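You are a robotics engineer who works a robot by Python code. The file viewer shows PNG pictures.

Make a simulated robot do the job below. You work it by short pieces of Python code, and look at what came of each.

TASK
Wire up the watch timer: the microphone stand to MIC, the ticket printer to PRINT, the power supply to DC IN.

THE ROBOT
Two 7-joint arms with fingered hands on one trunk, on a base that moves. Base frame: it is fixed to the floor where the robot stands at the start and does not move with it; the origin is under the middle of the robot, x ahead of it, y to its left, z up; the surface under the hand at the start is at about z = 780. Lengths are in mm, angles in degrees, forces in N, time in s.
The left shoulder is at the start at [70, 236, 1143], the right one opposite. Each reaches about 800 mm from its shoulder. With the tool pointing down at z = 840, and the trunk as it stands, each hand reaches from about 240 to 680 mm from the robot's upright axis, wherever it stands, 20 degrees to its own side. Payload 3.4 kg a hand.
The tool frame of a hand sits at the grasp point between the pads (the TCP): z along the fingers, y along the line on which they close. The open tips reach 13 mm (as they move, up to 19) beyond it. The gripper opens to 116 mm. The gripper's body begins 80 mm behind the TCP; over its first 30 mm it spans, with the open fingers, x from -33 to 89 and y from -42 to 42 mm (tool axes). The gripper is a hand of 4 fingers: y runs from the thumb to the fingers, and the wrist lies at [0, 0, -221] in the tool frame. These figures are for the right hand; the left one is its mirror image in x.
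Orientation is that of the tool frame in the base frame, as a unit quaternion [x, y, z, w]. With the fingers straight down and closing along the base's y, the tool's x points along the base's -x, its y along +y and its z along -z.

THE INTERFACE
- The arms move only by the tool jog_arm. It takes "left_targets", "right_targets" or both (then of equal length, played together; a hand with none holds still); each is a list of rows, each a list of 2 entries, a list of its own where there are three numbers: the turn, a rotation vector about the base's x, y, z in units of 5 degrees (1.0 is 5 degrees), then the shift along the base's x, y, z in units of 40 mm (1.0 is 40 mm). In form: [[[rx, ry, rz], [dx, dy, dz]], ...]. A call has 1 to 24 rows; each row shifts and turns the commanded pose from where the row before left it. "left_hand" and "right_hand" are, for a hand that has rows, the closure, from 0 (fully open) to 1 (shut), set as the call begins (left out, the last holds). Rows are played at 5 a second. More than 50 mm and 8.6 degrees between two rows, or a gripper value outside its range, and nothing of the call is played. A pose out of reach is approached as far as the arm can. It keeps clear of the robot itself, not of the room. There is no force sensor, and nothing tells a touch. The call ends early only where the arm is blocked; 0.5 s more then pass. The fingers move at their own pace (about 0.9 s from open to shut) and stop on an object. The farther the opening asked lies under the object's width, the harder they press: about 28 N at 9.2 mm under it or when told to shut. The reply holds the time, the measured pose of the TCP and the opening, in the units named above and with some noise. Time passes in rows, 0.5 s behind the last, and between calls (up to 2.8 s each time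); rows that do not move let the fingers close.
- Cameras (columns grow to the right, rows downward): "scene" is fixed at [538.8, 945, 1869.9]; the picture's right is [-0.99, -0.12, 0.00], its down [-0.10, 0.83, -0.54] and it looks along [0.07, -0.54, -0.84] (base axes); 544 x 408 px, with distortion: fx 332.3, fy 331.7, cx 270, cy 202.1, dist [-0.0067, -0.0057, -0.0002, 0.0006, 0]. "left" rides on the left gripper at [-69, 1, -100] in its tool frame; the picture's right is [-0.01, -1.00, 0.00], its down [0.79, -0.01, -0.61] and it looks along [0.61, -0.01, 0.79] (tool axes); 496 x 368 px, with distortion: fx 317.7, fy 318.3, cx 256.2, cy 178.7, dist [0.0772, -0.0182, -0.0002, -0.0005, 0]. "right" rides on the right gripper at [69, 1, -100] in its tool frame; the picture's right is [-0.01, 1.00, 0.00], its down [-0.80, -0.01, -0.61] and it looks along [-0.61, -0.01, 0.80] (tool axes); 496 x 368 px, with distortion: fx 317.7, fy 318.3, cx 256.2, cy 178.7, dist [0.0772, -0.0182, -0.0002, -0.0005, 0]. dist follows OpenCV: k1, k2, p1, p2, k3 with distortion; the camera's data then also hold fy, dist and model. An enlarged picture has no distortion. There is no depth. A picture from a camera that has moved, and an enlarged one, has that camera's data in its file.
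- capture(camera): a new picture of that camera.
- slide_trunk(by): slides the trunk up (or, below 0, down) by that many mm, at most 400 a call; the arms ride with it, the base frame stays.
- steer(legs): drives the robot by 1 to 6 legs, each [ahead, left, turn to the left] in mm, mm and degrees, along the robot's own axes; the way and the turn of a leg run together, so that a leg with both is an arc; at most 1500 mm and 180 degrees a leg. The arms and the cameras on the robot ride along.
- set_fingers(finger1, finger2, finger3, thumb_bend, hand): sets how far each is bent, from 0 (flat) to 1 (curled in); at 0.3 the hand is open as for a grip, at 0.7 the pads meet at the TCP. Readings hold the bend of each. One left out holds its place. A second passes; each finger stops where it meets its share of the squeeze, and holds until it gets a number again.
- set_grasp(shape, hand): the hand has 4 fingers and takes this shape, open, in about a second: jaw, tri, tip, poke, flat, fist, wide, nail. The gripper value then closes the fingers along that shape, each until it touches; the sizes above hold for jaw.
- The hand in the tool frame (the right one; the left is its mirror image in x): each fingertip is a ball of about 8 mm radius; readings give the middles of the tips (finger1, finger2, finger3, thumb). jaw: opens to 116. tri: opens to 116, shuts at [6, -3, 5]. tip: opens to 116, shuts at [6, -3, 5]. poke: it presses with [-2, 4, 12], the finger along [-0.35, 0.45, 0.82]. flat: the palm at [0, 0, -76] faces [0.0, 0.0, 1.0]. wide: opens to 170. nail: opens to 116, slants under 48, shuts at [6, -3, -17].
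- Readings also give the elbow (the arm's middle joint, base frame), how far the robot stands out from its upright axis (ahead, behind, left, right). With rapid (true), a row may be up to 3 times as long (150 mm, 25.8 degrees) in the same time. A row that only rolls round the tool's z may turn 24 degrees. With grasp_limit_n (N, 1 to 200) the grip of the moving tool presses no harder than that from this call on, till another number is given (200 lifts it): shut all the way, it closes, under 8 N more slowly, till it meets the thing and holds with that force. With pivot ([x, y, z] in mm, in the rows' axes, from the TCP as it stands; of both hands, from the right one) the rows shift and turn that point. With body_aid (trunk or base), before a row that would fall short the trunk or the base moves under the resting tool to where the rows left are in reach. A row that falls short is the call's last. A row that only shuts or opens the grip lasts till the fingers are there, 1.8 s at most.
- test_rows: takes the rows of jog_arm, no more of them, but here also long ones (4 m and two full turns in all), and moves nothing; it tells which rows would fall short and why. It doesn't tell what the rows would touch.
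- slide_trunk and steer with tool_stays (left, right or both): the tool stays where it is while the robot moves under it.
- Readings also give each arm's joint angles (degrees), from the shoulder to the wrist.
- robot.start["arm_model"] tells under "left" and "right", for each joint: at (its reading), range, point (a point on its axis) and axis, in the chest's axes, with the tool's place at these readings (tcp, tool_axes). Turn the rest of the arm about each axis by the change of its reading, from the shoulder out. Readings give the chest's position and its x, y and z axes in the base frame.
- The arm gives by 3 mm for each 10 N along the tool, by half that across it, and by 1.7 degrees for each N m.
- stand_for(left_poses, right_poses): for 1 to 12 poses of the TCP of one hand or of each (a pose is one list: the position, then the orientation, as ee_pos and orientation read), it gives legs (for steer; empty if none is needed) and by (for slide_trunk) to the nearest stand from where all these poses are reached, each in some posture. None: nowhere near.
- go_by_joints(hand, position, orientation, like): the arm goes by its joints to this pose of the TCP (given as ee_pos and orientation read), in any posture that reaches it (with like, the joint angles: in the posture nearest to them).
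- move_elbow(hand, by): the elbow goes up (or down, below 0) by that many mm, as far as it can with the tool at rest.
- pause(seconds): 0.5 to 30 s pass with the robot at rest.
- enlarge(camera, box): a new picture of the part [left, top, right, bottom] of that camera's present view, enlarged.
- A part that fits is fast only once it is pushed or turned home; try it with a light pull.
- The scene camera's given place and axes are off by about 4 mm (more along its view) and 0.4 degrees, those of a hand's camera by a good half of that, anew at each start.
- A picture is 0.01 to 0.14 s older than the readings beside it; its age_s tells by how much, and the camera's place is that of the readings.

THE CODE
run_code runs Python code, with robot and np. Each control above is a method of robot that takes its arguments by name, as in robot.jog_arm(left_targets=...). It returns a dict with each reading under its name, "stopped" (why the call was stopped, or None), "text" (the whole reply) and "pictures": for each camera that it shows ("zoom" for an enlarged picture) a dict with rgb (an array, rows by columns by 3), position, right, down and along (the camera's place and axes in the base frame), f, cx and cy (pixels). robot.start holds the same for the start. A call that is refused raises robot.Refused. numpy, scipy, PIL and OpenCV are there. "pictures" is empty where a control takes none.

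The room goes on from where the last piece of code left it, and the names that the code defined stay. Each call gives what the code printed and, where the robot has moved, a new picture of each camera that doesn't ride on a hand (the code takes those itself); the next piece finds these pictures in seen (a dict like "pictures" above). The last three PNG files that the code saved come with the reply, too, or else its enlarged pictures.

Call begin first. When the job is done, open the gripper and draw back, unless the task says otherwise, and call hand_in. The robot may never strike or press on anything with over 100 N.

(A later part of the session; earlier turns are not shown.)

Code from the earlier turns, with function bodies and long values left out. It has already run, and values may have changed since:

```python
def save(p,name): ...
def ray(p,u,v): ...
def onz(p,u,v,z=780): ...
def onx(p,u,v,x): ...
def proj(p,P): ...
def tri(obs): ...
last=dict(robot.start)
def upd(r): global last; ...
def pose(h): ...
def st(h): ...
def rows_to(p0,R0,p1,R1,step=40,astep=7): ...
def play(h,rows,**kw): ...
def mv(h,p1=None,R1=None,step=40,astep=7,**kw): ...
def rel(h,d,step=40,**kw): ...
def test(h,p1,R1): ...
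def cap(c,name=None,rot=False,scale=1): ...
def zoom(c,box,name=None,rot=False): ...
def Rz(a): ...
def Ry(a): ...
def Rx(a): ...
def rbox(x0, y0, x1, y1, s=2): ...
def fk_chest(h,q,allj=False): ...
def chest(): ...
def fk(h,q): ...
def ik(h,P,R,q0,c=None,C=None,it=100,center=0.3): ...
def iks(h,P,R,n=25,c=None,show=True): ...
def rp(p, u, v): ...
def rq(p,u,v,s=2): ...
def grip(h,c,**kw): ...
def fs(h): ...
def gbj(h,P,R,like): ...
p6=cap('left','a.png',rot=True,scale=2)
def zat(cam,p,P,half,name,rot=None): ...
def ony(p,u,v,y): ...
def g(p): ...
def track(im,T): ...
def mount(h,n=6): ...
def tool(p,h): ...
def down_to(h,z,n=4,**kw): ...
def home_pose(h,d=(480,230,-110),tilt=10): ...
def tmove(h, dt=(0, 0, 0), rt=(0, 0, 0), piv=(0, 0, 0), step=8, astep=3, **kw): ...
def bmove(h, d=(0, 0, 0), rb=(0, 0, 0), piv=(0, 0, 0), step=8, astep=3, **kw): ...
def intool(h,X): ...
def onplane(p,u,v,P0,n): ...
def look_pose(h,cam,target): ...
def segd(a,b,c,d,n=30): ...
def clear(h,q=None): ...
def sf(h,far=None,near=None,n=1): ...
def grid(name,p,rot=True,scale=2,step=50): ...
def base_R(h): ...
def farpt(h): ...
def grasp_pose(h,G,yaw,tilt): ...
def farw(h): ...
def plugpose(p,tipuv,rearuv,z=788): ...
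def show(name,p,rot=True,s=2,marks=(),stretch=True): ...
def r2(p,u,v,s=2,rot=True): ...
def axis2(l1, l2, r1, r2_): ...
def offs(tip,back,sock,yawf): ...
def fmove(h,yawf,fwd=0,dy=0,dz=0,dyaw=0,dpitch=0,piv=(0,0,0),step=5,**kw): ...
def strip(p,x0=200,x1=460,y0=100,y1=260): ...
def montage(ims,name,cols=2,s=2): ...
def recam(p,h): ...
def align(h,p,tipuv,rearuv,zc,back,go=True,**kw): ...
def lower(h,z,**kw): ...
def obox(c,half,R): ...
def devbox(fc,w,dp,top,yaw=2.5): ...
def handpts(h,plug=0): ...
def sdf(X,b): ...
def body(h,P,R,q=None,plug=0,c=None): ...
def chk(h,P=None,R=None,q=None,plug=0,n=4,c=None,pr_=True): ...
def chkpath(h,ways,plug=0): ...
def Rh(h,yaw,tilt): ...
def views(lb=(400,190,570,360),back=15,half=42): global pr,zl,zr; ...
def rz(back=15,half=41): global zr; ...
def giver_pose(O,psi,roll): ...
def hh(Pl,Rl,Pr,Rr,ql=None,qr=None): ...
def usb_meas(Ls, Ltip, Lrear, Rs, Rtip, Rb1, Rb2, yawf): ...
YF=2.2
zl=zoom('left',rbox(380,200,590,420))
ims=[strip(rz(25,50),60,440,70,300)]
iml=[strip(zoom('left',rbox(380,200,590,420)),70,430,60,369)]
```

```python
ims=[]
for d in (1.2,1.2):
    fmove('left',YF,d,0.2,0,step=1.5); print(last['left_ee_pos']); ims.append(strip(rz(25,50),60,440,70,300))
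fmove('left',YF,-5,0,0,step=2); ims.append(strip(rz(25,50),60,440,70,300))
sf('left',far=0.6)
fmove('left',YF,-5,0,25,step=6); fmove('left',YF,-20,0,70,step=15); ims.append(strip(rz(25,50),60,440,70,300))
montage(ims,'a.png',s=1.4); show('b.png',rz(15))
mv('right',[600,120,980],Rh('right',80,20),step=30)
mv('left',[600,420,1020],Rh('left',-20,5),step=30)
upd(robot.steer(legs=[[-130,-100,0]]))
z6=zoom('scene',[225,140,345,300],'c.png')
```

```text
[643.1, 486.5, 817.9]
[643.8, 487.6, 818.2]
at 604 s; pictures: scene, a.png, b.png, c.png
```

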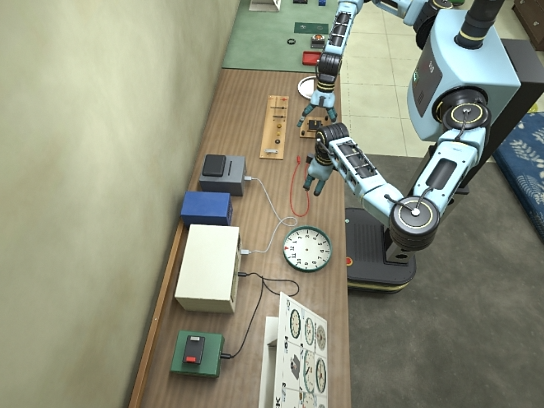

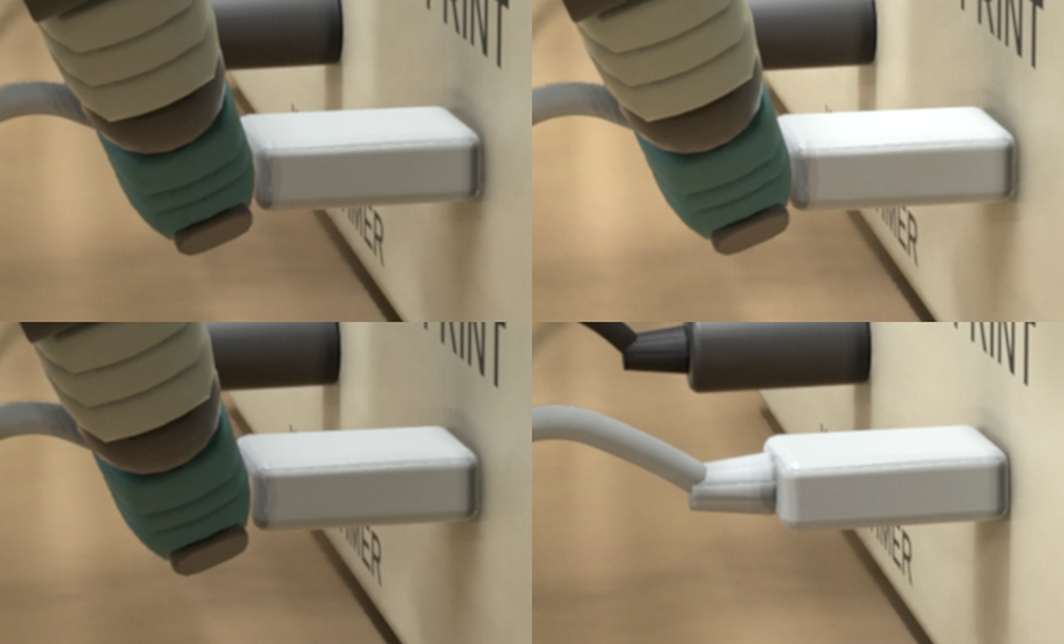

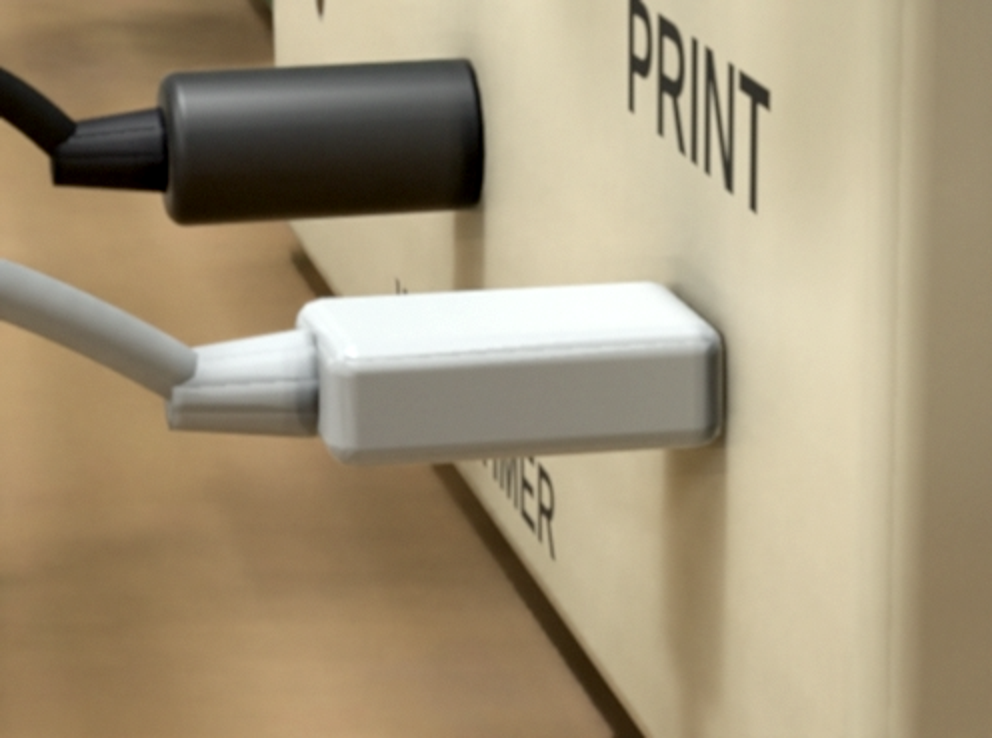

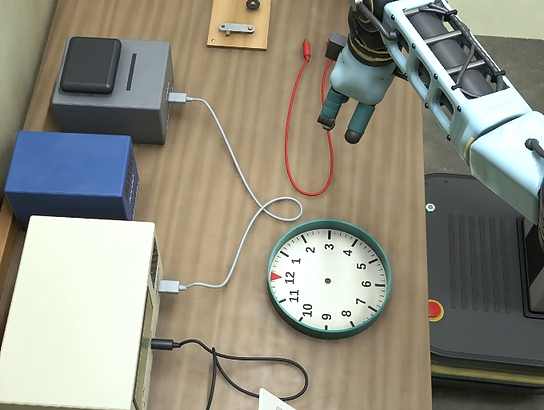

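```python
st('right')
upd(robot.set_grasp(shape='nail',hand='right')); grip('right',0.6); upd(robot.pause(seconds=0.5))
sf('right',far=0.58); upd(robot.pause(seconds=2)); sf('right',far=0.62); fs('right')
Pg,Rg=grasp_pose('right',[531,20,792],88,12)
mv('right',Pg+[0,0,90],Rg,step=25); mv('right',Pg+[0,0,35],Rg,step=15); st('right'); print(farw('right'))
zr=zoom('right',rbox(320,260,640,580)); show('a.png',zr)
```

```text
right t 604.1 pos [470.3  20.  982. ] x [-0.17 -0.92 -0.35] y [-0.98  0.18 -0.  ] z [ 0.07  0.34 -0.94] gap 116.8 
  J [98.5, 46.1, -124.3, 121.5, 80.9, -42.6, -94.1] elbow [361.1, -307.0, 1333.8] base [81.5, 104.0, 0.1] chestz 1317.1
right fingers gap 41.3 bend [0.58, 0.62, 0.62, 0.48] tips [[18.9, 28.0, -14.4], [-18.4, 20.1, 5.0], [-18.8, -20.1, 5.1], [19.0, -27.5, -14.0]]
right t 615.1 pos [532.5   3.  827.9] x [-0.04 -0.98 -0.21] y [-1.    0.04  0.  ] z [ 0.01  0.21 -0.98] gap 41.3 
  J [76.7, 27.6, -124.1, 82.8, 88.7, -38.3, -120.9] elbow [398.0, -229.9, 1246.9] base [81.5, 104.0, 0.1] chestz 1320.5
[533.33  22.55 827.29]
at 615 s; pictures: scene, a.png
```

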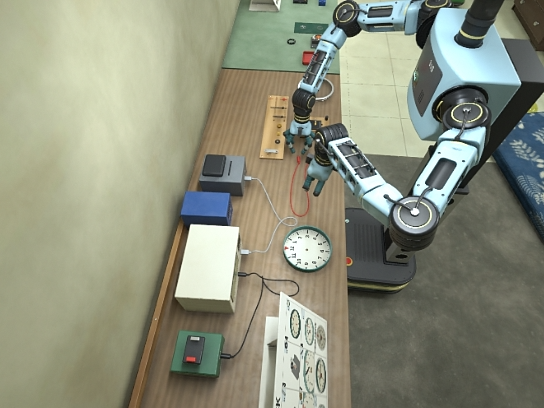

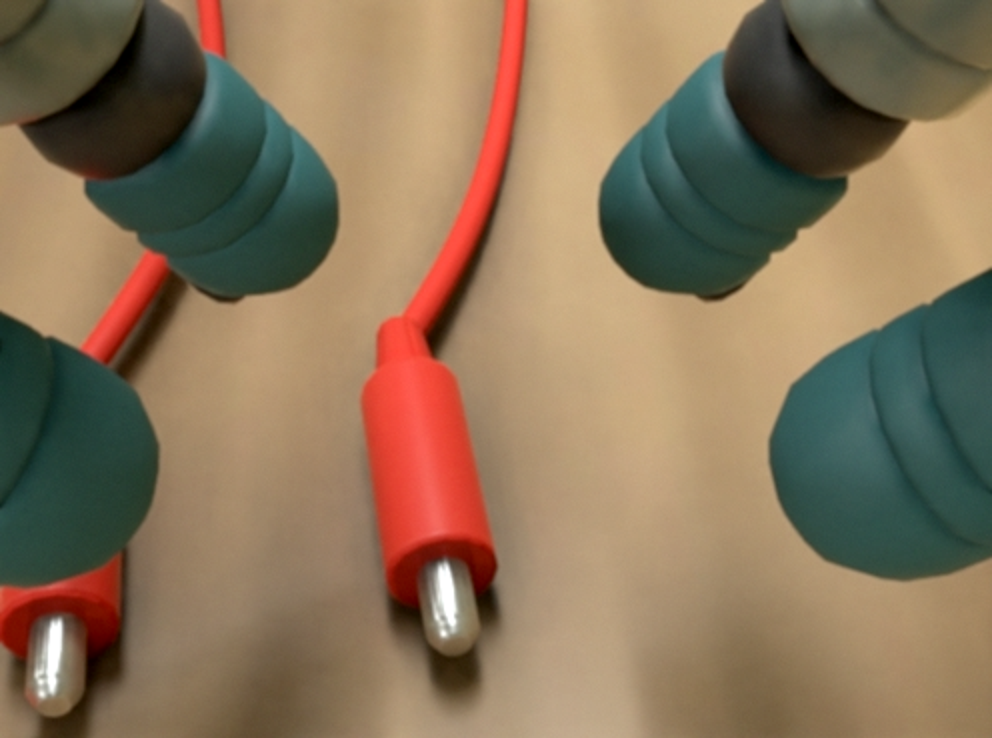

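```python
q=recam(zr,'right'); zc=786.8
for n,uv in dict(frontL=(387,578),frontR=(497,568),frontC=(442,574),rearL=(362,402),rearR=(460,392),tip=(454,638),pinL=(421,605),pinR=(476,600),relief=(398,335)).items(): print(n,onz(*r2(q,*uv),zc))
align('right',zr,(411,397),(442,574),zc,5,go=False)
```

```text
frontL [523.67  11.81 786.8 ]
frontR [535.23  12.53 786.8 ]
frontC [529.43  12.04 786.8 ]
rearL [520.58  37.74 786.8 ]
rearR [532.17  38.81 786.8 ]
tip [530.46   3.96 786.8 ]
pinL [527.19   8.18 786.8 ]
pinR [532.86   8.53 786.8 ]
relief [524.82  49.14 786.8 ]
len 26.4 yaw 96.7 dyaw 9.1 shift [-4.48 -5.54  0.  ] G [528.85  17.01 786.8 ]
at 615 s; pictures: none, as the robot has not moved
```

```python
align('right',zr,(411,397),(442,574),zc,5)
sf('right',far=0.635)
lower('right',791.3,grasp_limit_n=10)
zr=zoom('right',rbox(340,210,620,490)); show('a.png',zr)
```

```text
len 26.4 yaw 96.7 dyaw 9.1 shift [-4.48 -5.54  0.  ] G [528.85  17.01 786.8 ]
far [529.71  14.62 790.97]
at 619 s; pictures: scene, a.png
```

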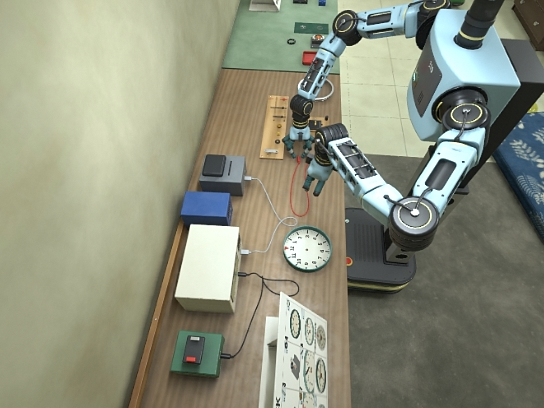

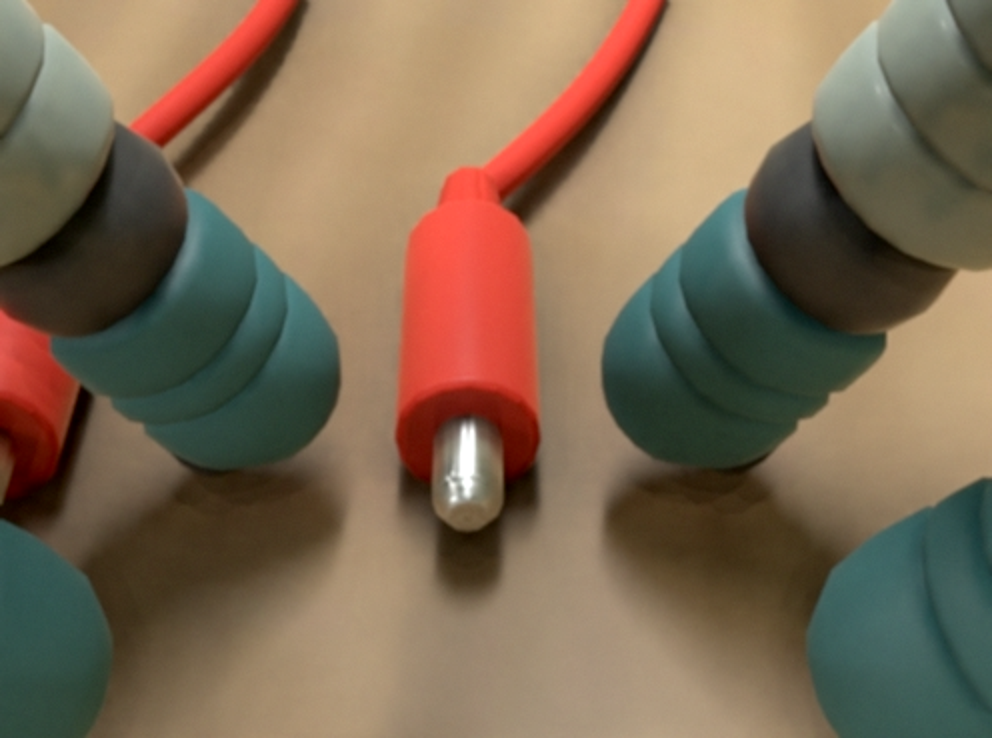

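```python
fmove('right',96.7,2,0,-0.6)
sf('right',far=0.70); fs('right')
zr=zoom('right',rbox(340,210,620,490)); show('a.png',zr)
```

```text
right fingers gap 41.3 bend [0.58, 0.67, 0.68, 0.48] tips [[18.9, 28.0, -14.4], [-19.2, 10.4, 6.1], [-18.1, -11.0, 6.2], [19.0, -27.5, -14.0]]
at 621 s; pictures: scene, a.png
```

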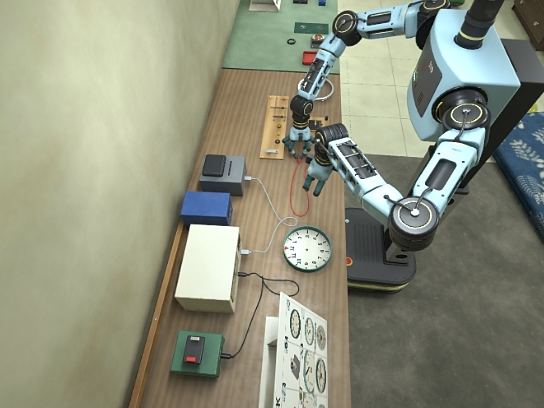

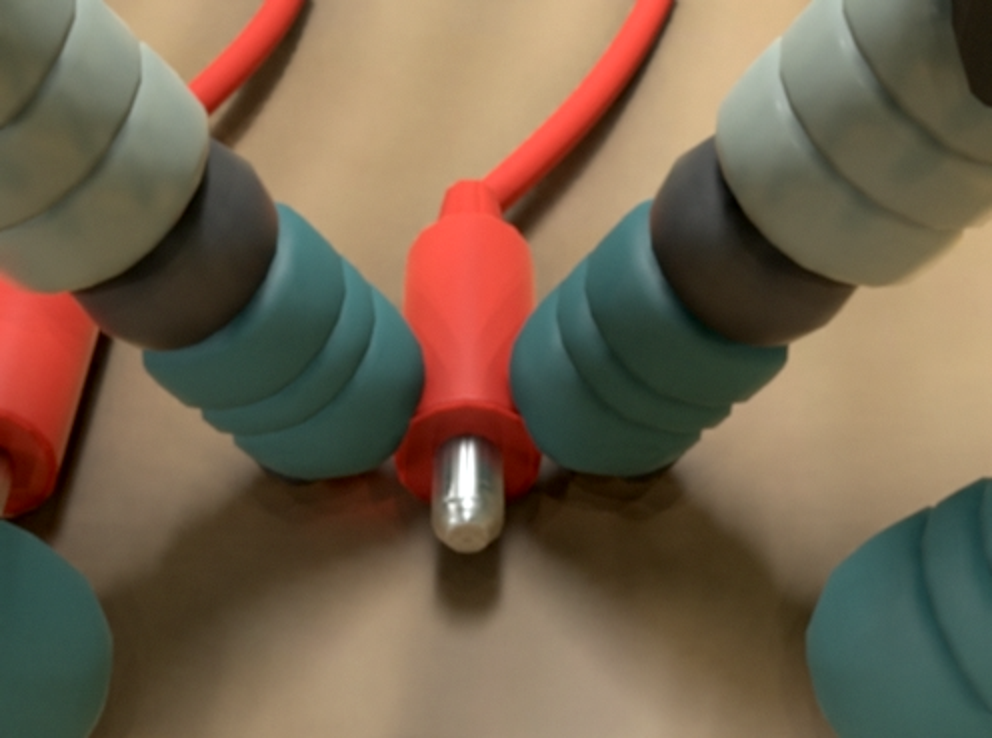

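```python
P,R=pose('right'); Rp=Rz(96.7-180); a=Rp.apply([1,0,0]); Op=farw('right')+5*a-[0,0,4.5]
G_R=Rp.inv()*R; G_P=Rp.inv().apply(P-Op)
rel('right',[0,8,30],step=6); fs('right')
zr=zoom('right',rbox(340,210,620,490)); show('a.png',zr)
```

```text
right fingers gap 41.3 bend [0.58, 0.68, 0.67, 0.48] tips [[18.9, 28.0, -14.4], [-19.2, 10.4, 6.1], [-18.1, -11.0, 6.2], [19.0, -27.5, -14.0]]
at 623 s; pictures: scene, a.png
```

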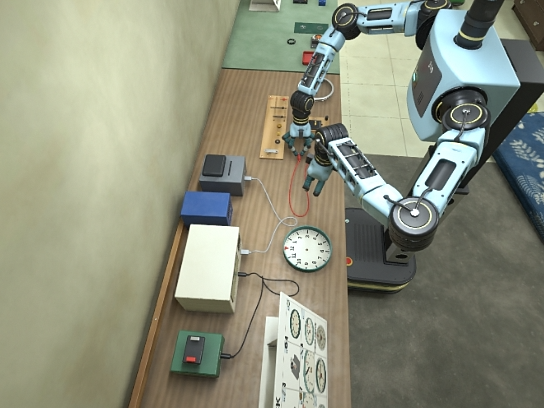

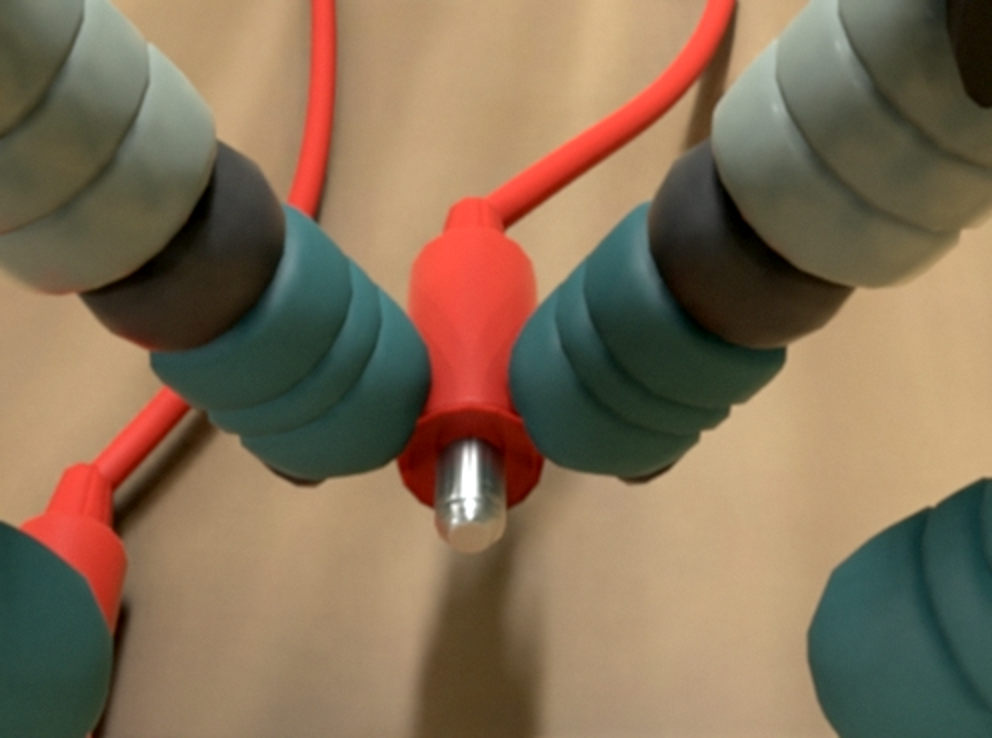

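```python
PSI=-75; O=np.array([535,90,905.])
rel('right',[0,20,50],step=15)
mv('right',*giver_pose(O,PSI,90),step=15,astep=7); st('right'); fs('right')
Pl,Rl=grasp_pose('left',O-Rz(PSI-3).apply([38,0,0])+[0,0,35],PSI-3,22)
mv('left',Pl+Rz(PSI).apply([-30,0,30]),Rl,step=30); mv('left',Pl,Rl,step=12); st('left')
hh(*pose('left'),*pose('right'),last['left_joint angles'],last['right_joint angles'])
zl=zoom('left',rbox(300,230,660,590)); show('a.png',zl)
zr=zoom('right',rbox(300,150,660,510)); show('b.png',zr)
```

```text
right t 627.3 pos [534.1  73.1 905.1] x [ 0.45 -0.89  0.  ] y [-0. -0. -1.] z [ 0.89  0.45 -0.  ] gap 41.2 
  J [43.5, 29.3, -117.4, 86.8, -71.6, -70.4, -45.3] elbow [316.9, -238.1, 1125.4] base [81.5, 104.0, 0.1] chestz 1317.2
right fingers gap 41.2 bend [0.58, 0.7, 0.7, 0.48] tips [[18.9, 28.0, -14.4], [-18.6, 7.8, 4.7], [-19.5, -7.3, 5.6], [19.0, -27.5, -14.0]]
left t 631.2 pos [522.2 143.8 937.4] x [ 0.2  -0.91  0.38] y [-0.98 -0.21  0.  ] z [ 0.08 -0.37 -0.93] gap 39.5 
  J [60.6, 37.1, -86.8, 101.7, 69.0, -59.1, -103.6] elbow [361.5, 486.9, 1207.3] base [81.5, 104.0, 0.1] chestz 1319.5
[(19.2, 'ftip', 'fdip'), (22.5, 'ftip', 'ftip'), (28.5, 'fdip', 'fpip'), (29.1, 'fdip', 'fdip'), (33.0, 'ftip', 'fpip')]
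at 631 s; pictures: scene, a.png, b.png
```

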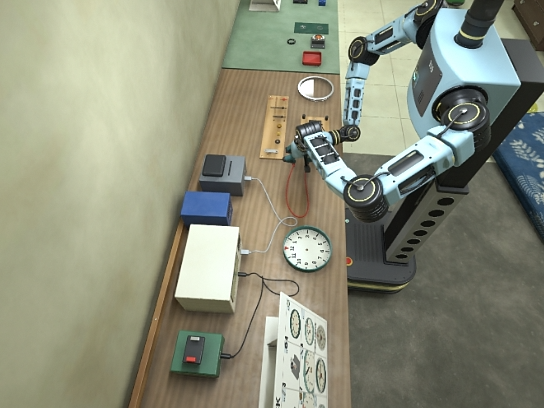

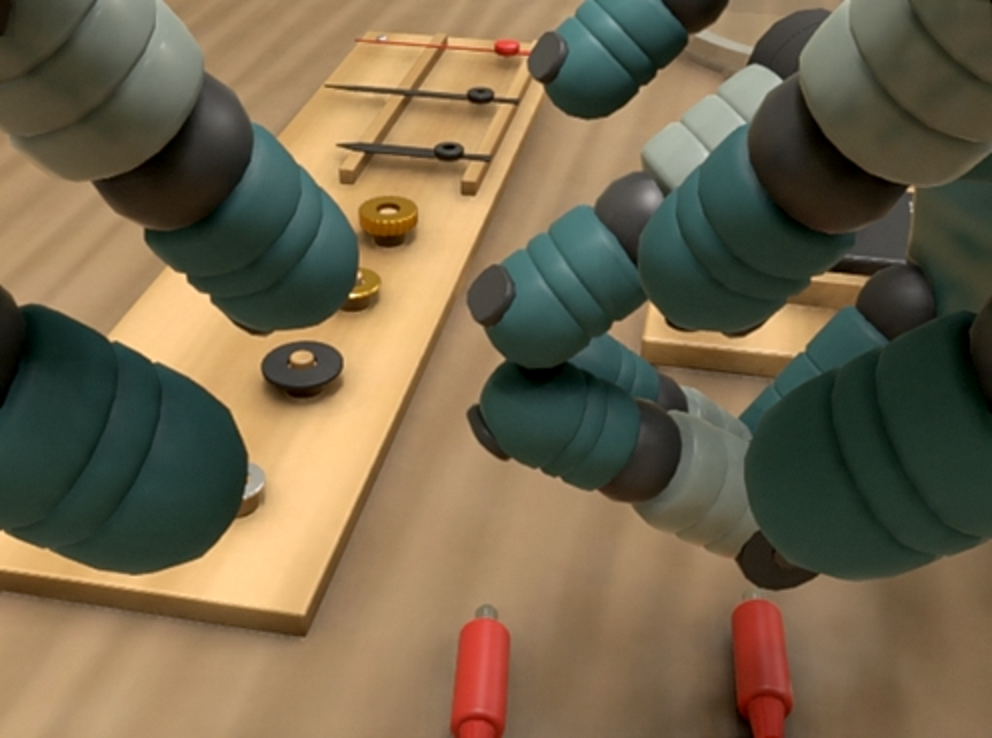

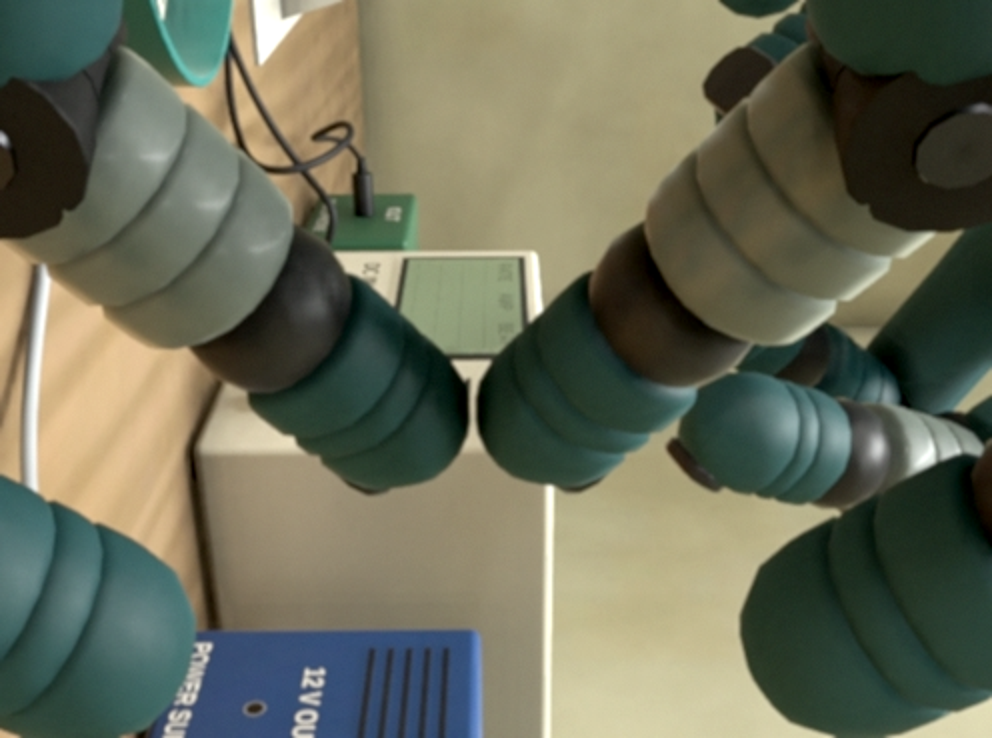

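```python
q=recam(zl,'left'); a=onz(*r2(q,486,613),787); b=onz(*r2(q,479,725),787); print(a,b)
a2=onz(*r2(q,751,598),787); b2=onz(*r2(q,765,705),787); print(a2,b2)
mv('left',[490,260,1000],Rh('left',-70,15),step=30)
d=(a-b)/np.linalg.norm(a-b); yawr=np.degrees(np.arctan2(-d[1],-d[0])); print(yawr)
def farpt(h): return np.array([19 if h=='left' else -19,0,FZ[h]])
FZ={'left':4.7,'right':4.7}
Pg,Rg=grasp_pose('right',a-d*17+[0,0,110],yawr,0)
mv('right',Pg+[0,0,20],Rg,step=20,astep=7)
upd(robot.set_grasp(shape='nail',hand='right')); grip('right',0.79); upd(robot.pause(seconds=0.7)); fs('right'); FZ['right']=-17.5
Pg,Rg=grasp_pose('right',a-d*17+[0,0,35],yawr,0); mv('right',Pg,Rg,step=15); print(farw('right'))
zr=zoom('right',rbox(320,220,640,540)); show('a.png',zr)
z6=zoom('scene',[255,130,345,230],'c.png')
```

```text
[551.09  22.12 787.  ] [545.09  54.83 787.  ]
[491.17   3.2  787.  ] [486.45  35.76 787.  ]
100.39829663823224
right nail gap 23.7 bend [0.67, 0.66, 0.67, 0.48] tips [[19.1, 20.2, -18.3], [-19.1, 20.0, -16.9], [-19.3, -20.0, -17.6], [19.7, -19.9, -18.3]]
[548.8   41.07 821.83]
at 642 s; pictures: scene, a.png, c.png
```

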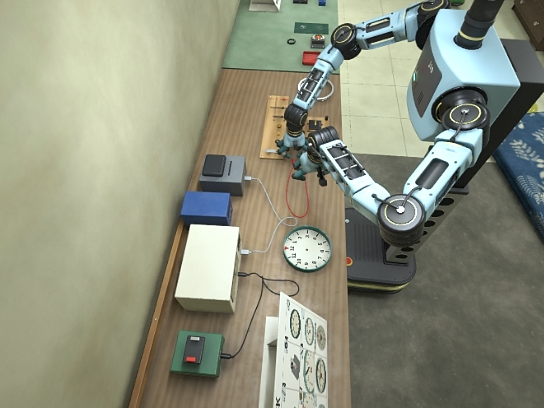

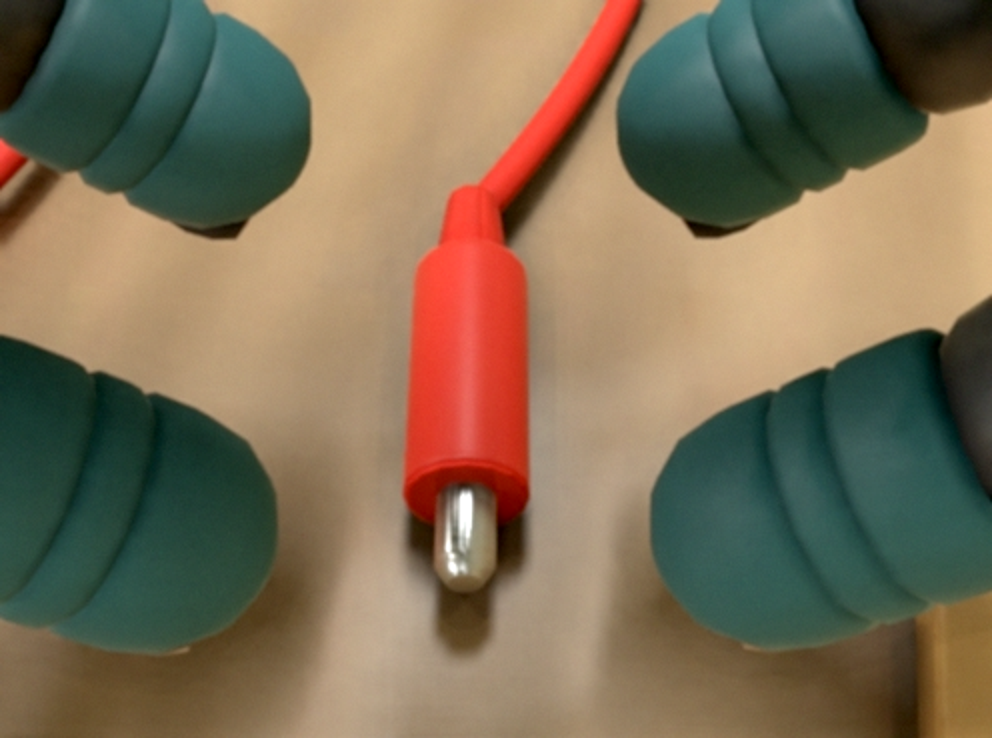

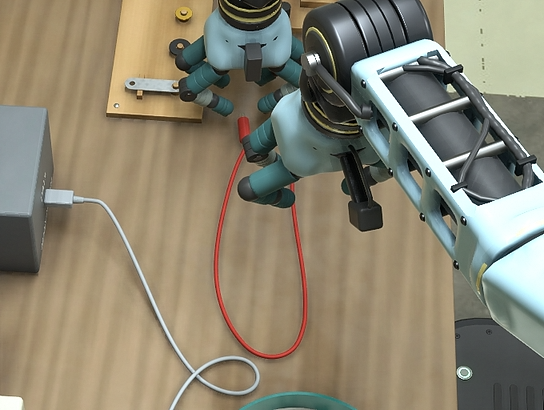

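```python
print('board corner',onz(*rq(p6,533,553),781),onz(*rq(p6,524,437),790),'edge far',onz(*rq(p6,990,556),781))
print('crank near end',*tri([rq(p6,584,516),(z6,178,86)]),'far end',*tri([rq(p6,573,448),(z6,125,84)]))
print('board top corner',*tri([rq(p6,533,549),(z6,202,118)]))
align('right',zr,(470,280),(467,492),786.8,7,go=False)
```

```text
board corner [597.82  32.95 781.  ] [690.99  35.23 790.  ] edge far [ 603.88 -256.29  781.  ]
crank near end [621.55  -3.46 793.4 ] [3.15, 3.15] far end [678.23  -0.76 794.22] [1.22, 1.22]
board top corner [593.99  33.52 792.69] [0.6, 0.6]
len 26.3 yaw 100.0 dyaw -0.4 shift [ 0.62 -6.02  0.  ] G [549.42  35.05 786.8 ]
at 642 s; pictures: none, as the robot has not moved
```

```python
rel('right',[0,0,25]); grip('right',0.6); upd(robot.pause(seconds=0.5))
sf('right',far=0.58); upd(robot.pause(seconds=2)); sf('right',far=0.635); fs('right'); FZ['right']=4.7
Pg,Rg=grasp_pose('right',[548.4,41,810],100,0); mv('right',Pg,Rg,step=10)
lower('right',790.6,grasp_limit_n=8)
zr=zoom('right',rbox(340,210,620,490)); show('a.png',zr)
sf('right',far=0.69); fs('right')
zr=zoom('right',rbox(340,210,620,490)); show('b.png',zr)
```

```text
right fingers gap 40.9 bend [0.58, 0.7, 0.7, 0.48] tips [[18.2, 28.3, -14.0], [-19.8, 10.8, -1.2], [-19.7, -11.4, -1.2], [19.7, -28.2, -13.8]]
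far [548.01  40.56 791.99]
right fingers gap 40.8 bend [0.58, 0.68, 0.67, 0.48] tips [[18.2, 28.3, -14.0], [-18.8, 11.3, 5.0], [-19.2, -11.3, 4.4], [19.7, -28.2, -13.8]]
at 654 s; pictures: scene, a.png, b.png
```

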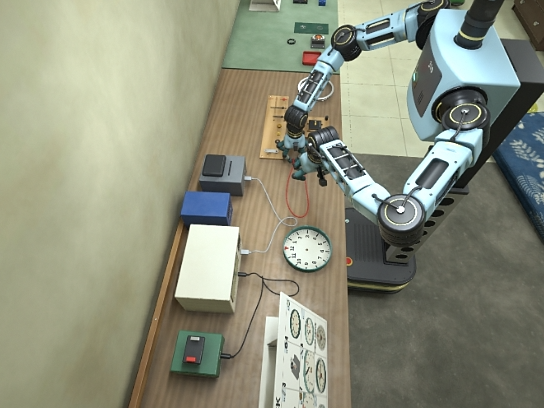

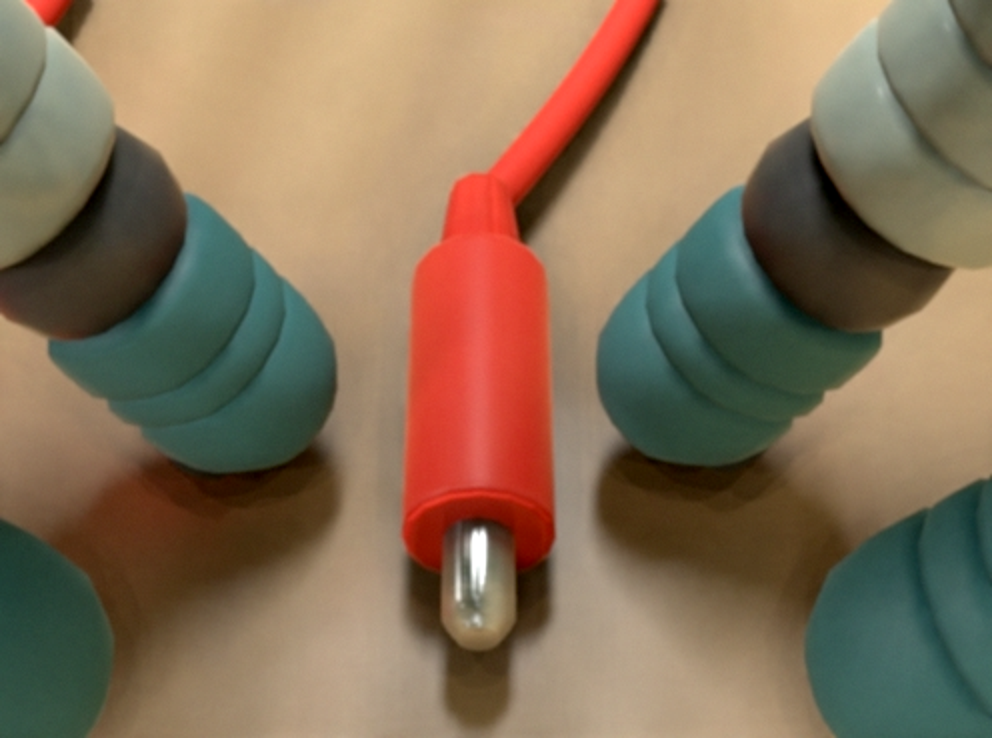

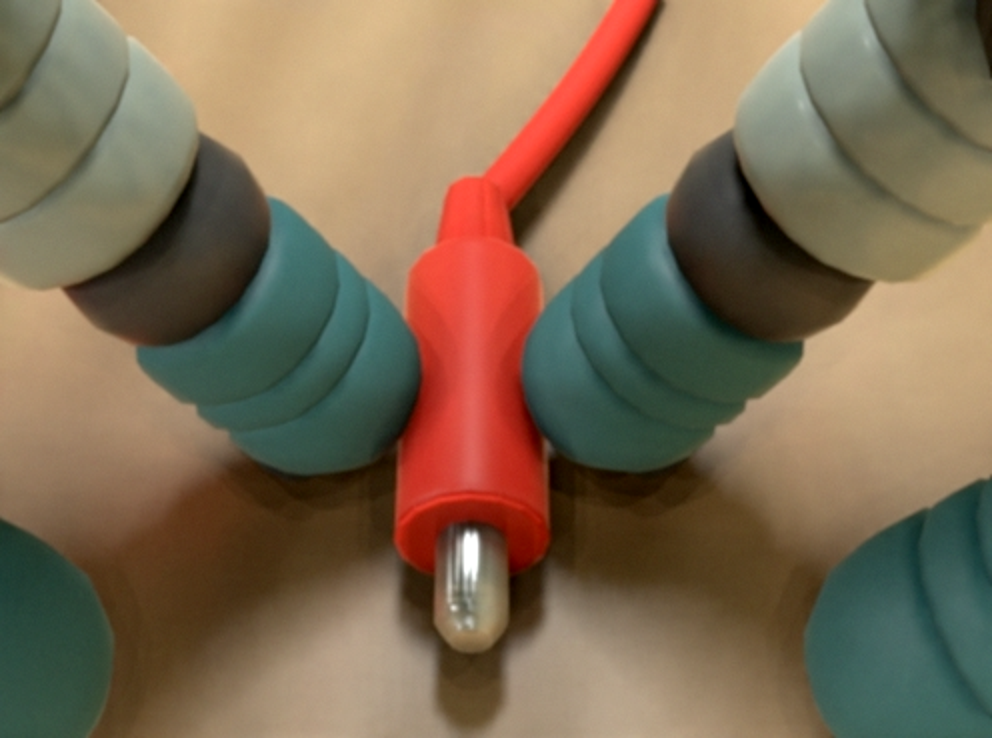

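```python
rel('left',[-10,60,20])
rel('right',[0,0,3])
bmove('right',[55,90,0],[0,0,10],farpt('right'),step=10)
rel('right',[0,0,-3]); sf('right',far=0.62)
rel('right',[0,0,30],step=15)
upd(robot.set_grasp(shape='nail',hand='right')); grip('right',0.79); upd(robot.pause(seconds=0.7)); fs('right'); FZ['right']=-17.5
rel('right',[0,0,-22],step=15); print(farw('right'))
zr=zoom('right',rbox(300,200,660,560)); show('a.png',zr)
z6=zoom('scene',[255,130,345,230],'c.png')
```

```text
right nail gap 23.5 bend [0.66, 0.66, 0.66, 0.48] tips [[18.7, 20.5, -16.0], [-18.9, 20.2, -17.3], [-18.6, -19.6, -17.0], [19.3, -19.5, -17.5]]
[593.83 118.95 821.06]
at 666 s; pictures: scene, a.png, c.png
```

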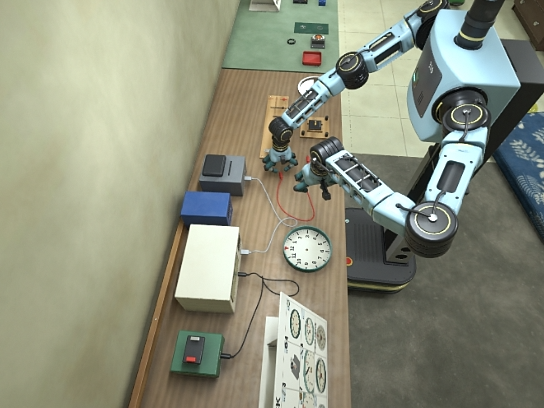

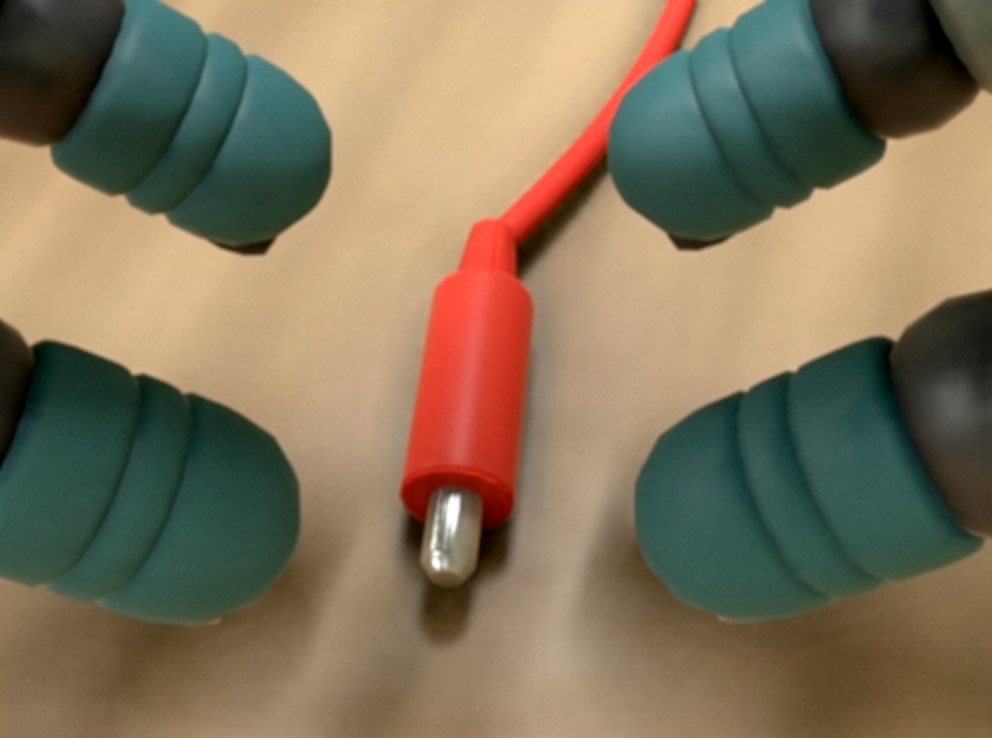

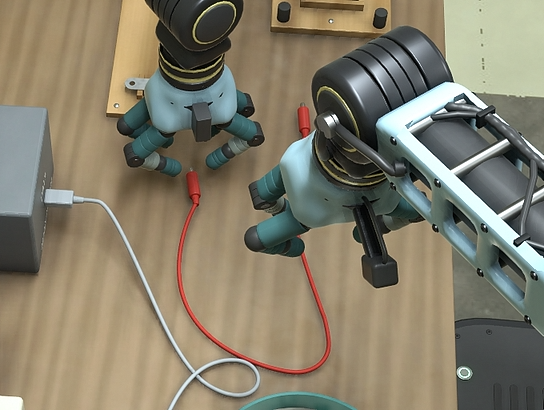

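```python
st('right')
upd(robot.slide_trunk(by=-90,tool_stays='both')); upd(robot.steer(legs=[[50,0,0]],tool_stays='right')); upd(robot.pause(seconds=1)); st('right'); st('left')
zr=zoom('right',rbox(300,200,660,560)); show('a.png',zr)
```

```text
right t 666.2 pos [599.9 101.1 803.4] x [ 0.32 -0.95 -0.01] y [-0.95 -0.32 -0.  ] z [-0.    0.01 -1.  ] gap 23.5 
  J [59.3, -12.2, -102.8, 21.1, 83.9, -60.0, -160.4] elbow [377.1, -43.9, 1179.7] base [81.5, 104.0, 0.1] chestz 1317.8
right t 671.0 pos [598.3 100.8 804.6] x [ 0.32 -0.95 -0.01] y [-0.95 -0.32  0.  ] z [-0.    0.01 -1.  ] gap 23.5 
  J [74.4, 10.1, -106.9, 73.5, 80.1, -66.8, -130.8] elbow [464.9, -146.5, 1150.1] base [136.3, 107.1, 0.1] chestz 1230.8
left t 671.0 pos [ 532.4  324.2 1018.8] x [ 0.33 -0.91  0.26] y [-0.94 -0.34 -0.  ] z [ 0.09 -0.24 -0.97] gap 39.5 
  J [75.2, 74.0, -73.5, 127.8, 92.2, -79.7, -107.4] elbow [302.1, 602.0, 1214.1] base [136.3, 107.1, 0.1] chestz 1230.8
at 671 s; pictures: scene, a.png
```

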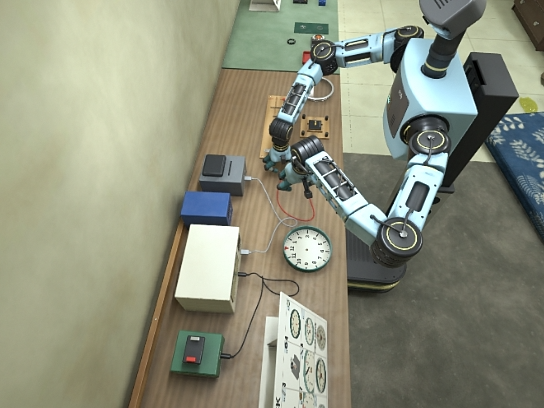

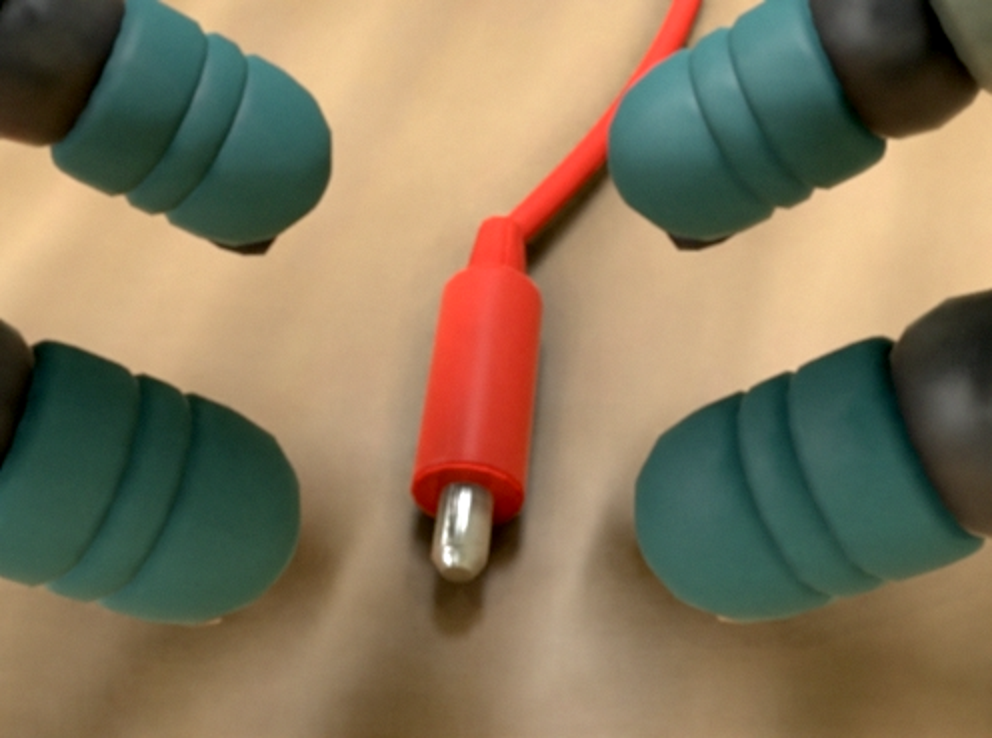

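```python
align('right',zr,(493,303),(468,494),786.8,6.5)
lower('right',791)
for i in range(3):
    rel('right',[0,0,-1.5]); print(farw('right'))
zr=zoom('right',rbox(320,140,640,460)); show('a.png',zr)
```

```text
len 26.5 yaw 102.6 dyaw -6.0 shift [ 2.56 -7.68  0.  ] G [594.83 111.   786.8 ]
far [595.01 110.1  791.46]
[594.79 111.27 789.78]
[595.09 111.27 789.28]
[595.69 111.47 788.38]
at 675 s; pictures: scene, a.png
```

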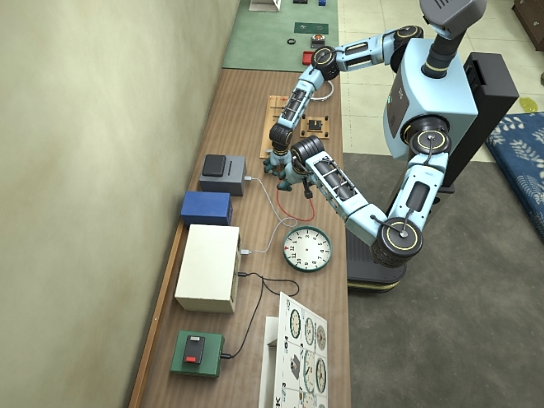

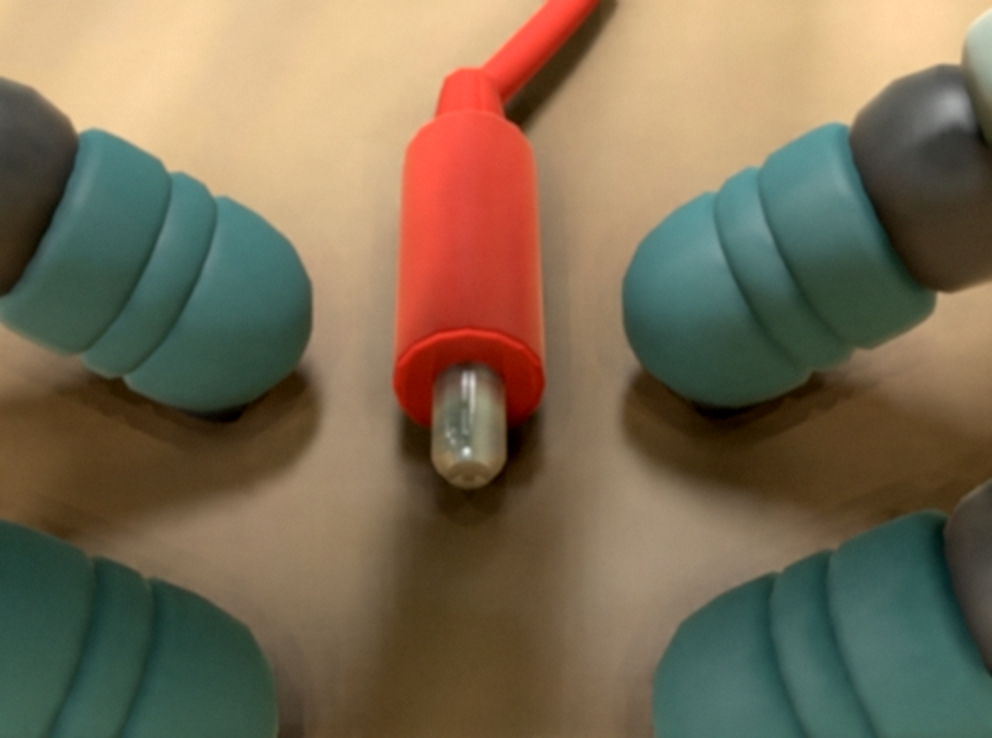

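```python
grip('right',1,grasp_limit_n=6); upd(robot.pause(seconds=0.5)); fs('right')
B_=rbox(320,140,640,460)
ims=[strip(zoom('right',B_),80,400,10,300)]
P,R=pose('right'); Rp=Rz(102.6-180); a=Rp.apply([1,0,0]); Op=farw('right')+6*a-[0,0,2]
G_R=Rp.inv()*R; G_P=Rp.inv().apply(P-Op)
rel('right',[0,0,32],step=8); fs('right'); ims.append(strip(zoom('right',B_),80,400,10,300))
upd(robot.pause(seconds=2)); ims.append(strip(zoom('right',B_),80,400,10,300))
rel('right',[0,0,25],step=8); fs('right'); ims.append(strip(zoom('right',B_),80,400,10,300))
montage(ims,'a.png',s=1.5)
```

```text
right nail gap 0.8 bend [0.76, 0.72, 0.72, 0.55] tips [[18.5, 6.8, -18.1], [-18.6, 13.3, -17.8], [-19.0, -13.0, -18.3], [19.0, -5.5, -17.2]]
right nail gap 2.3 bend [0.76, 0.73, 0.73, 0.54] tips [[19.3, 7.3, -18.6], [-18.7, 11.6, -18.8], [-19.8, -11.1, -18.3], [19.4, -5.3, -19.4]]
right nail gap 2.3 bend [0.76, 0.73, 0.73, 0.54] tips [[19.3, 7.3, -18.6], [-18.7, 11.6, -18.8], [-19.8, -11.1, -18.3], [19.4, -5.3, -19.4]]
at 682 s; pictures: scene, a.png
```

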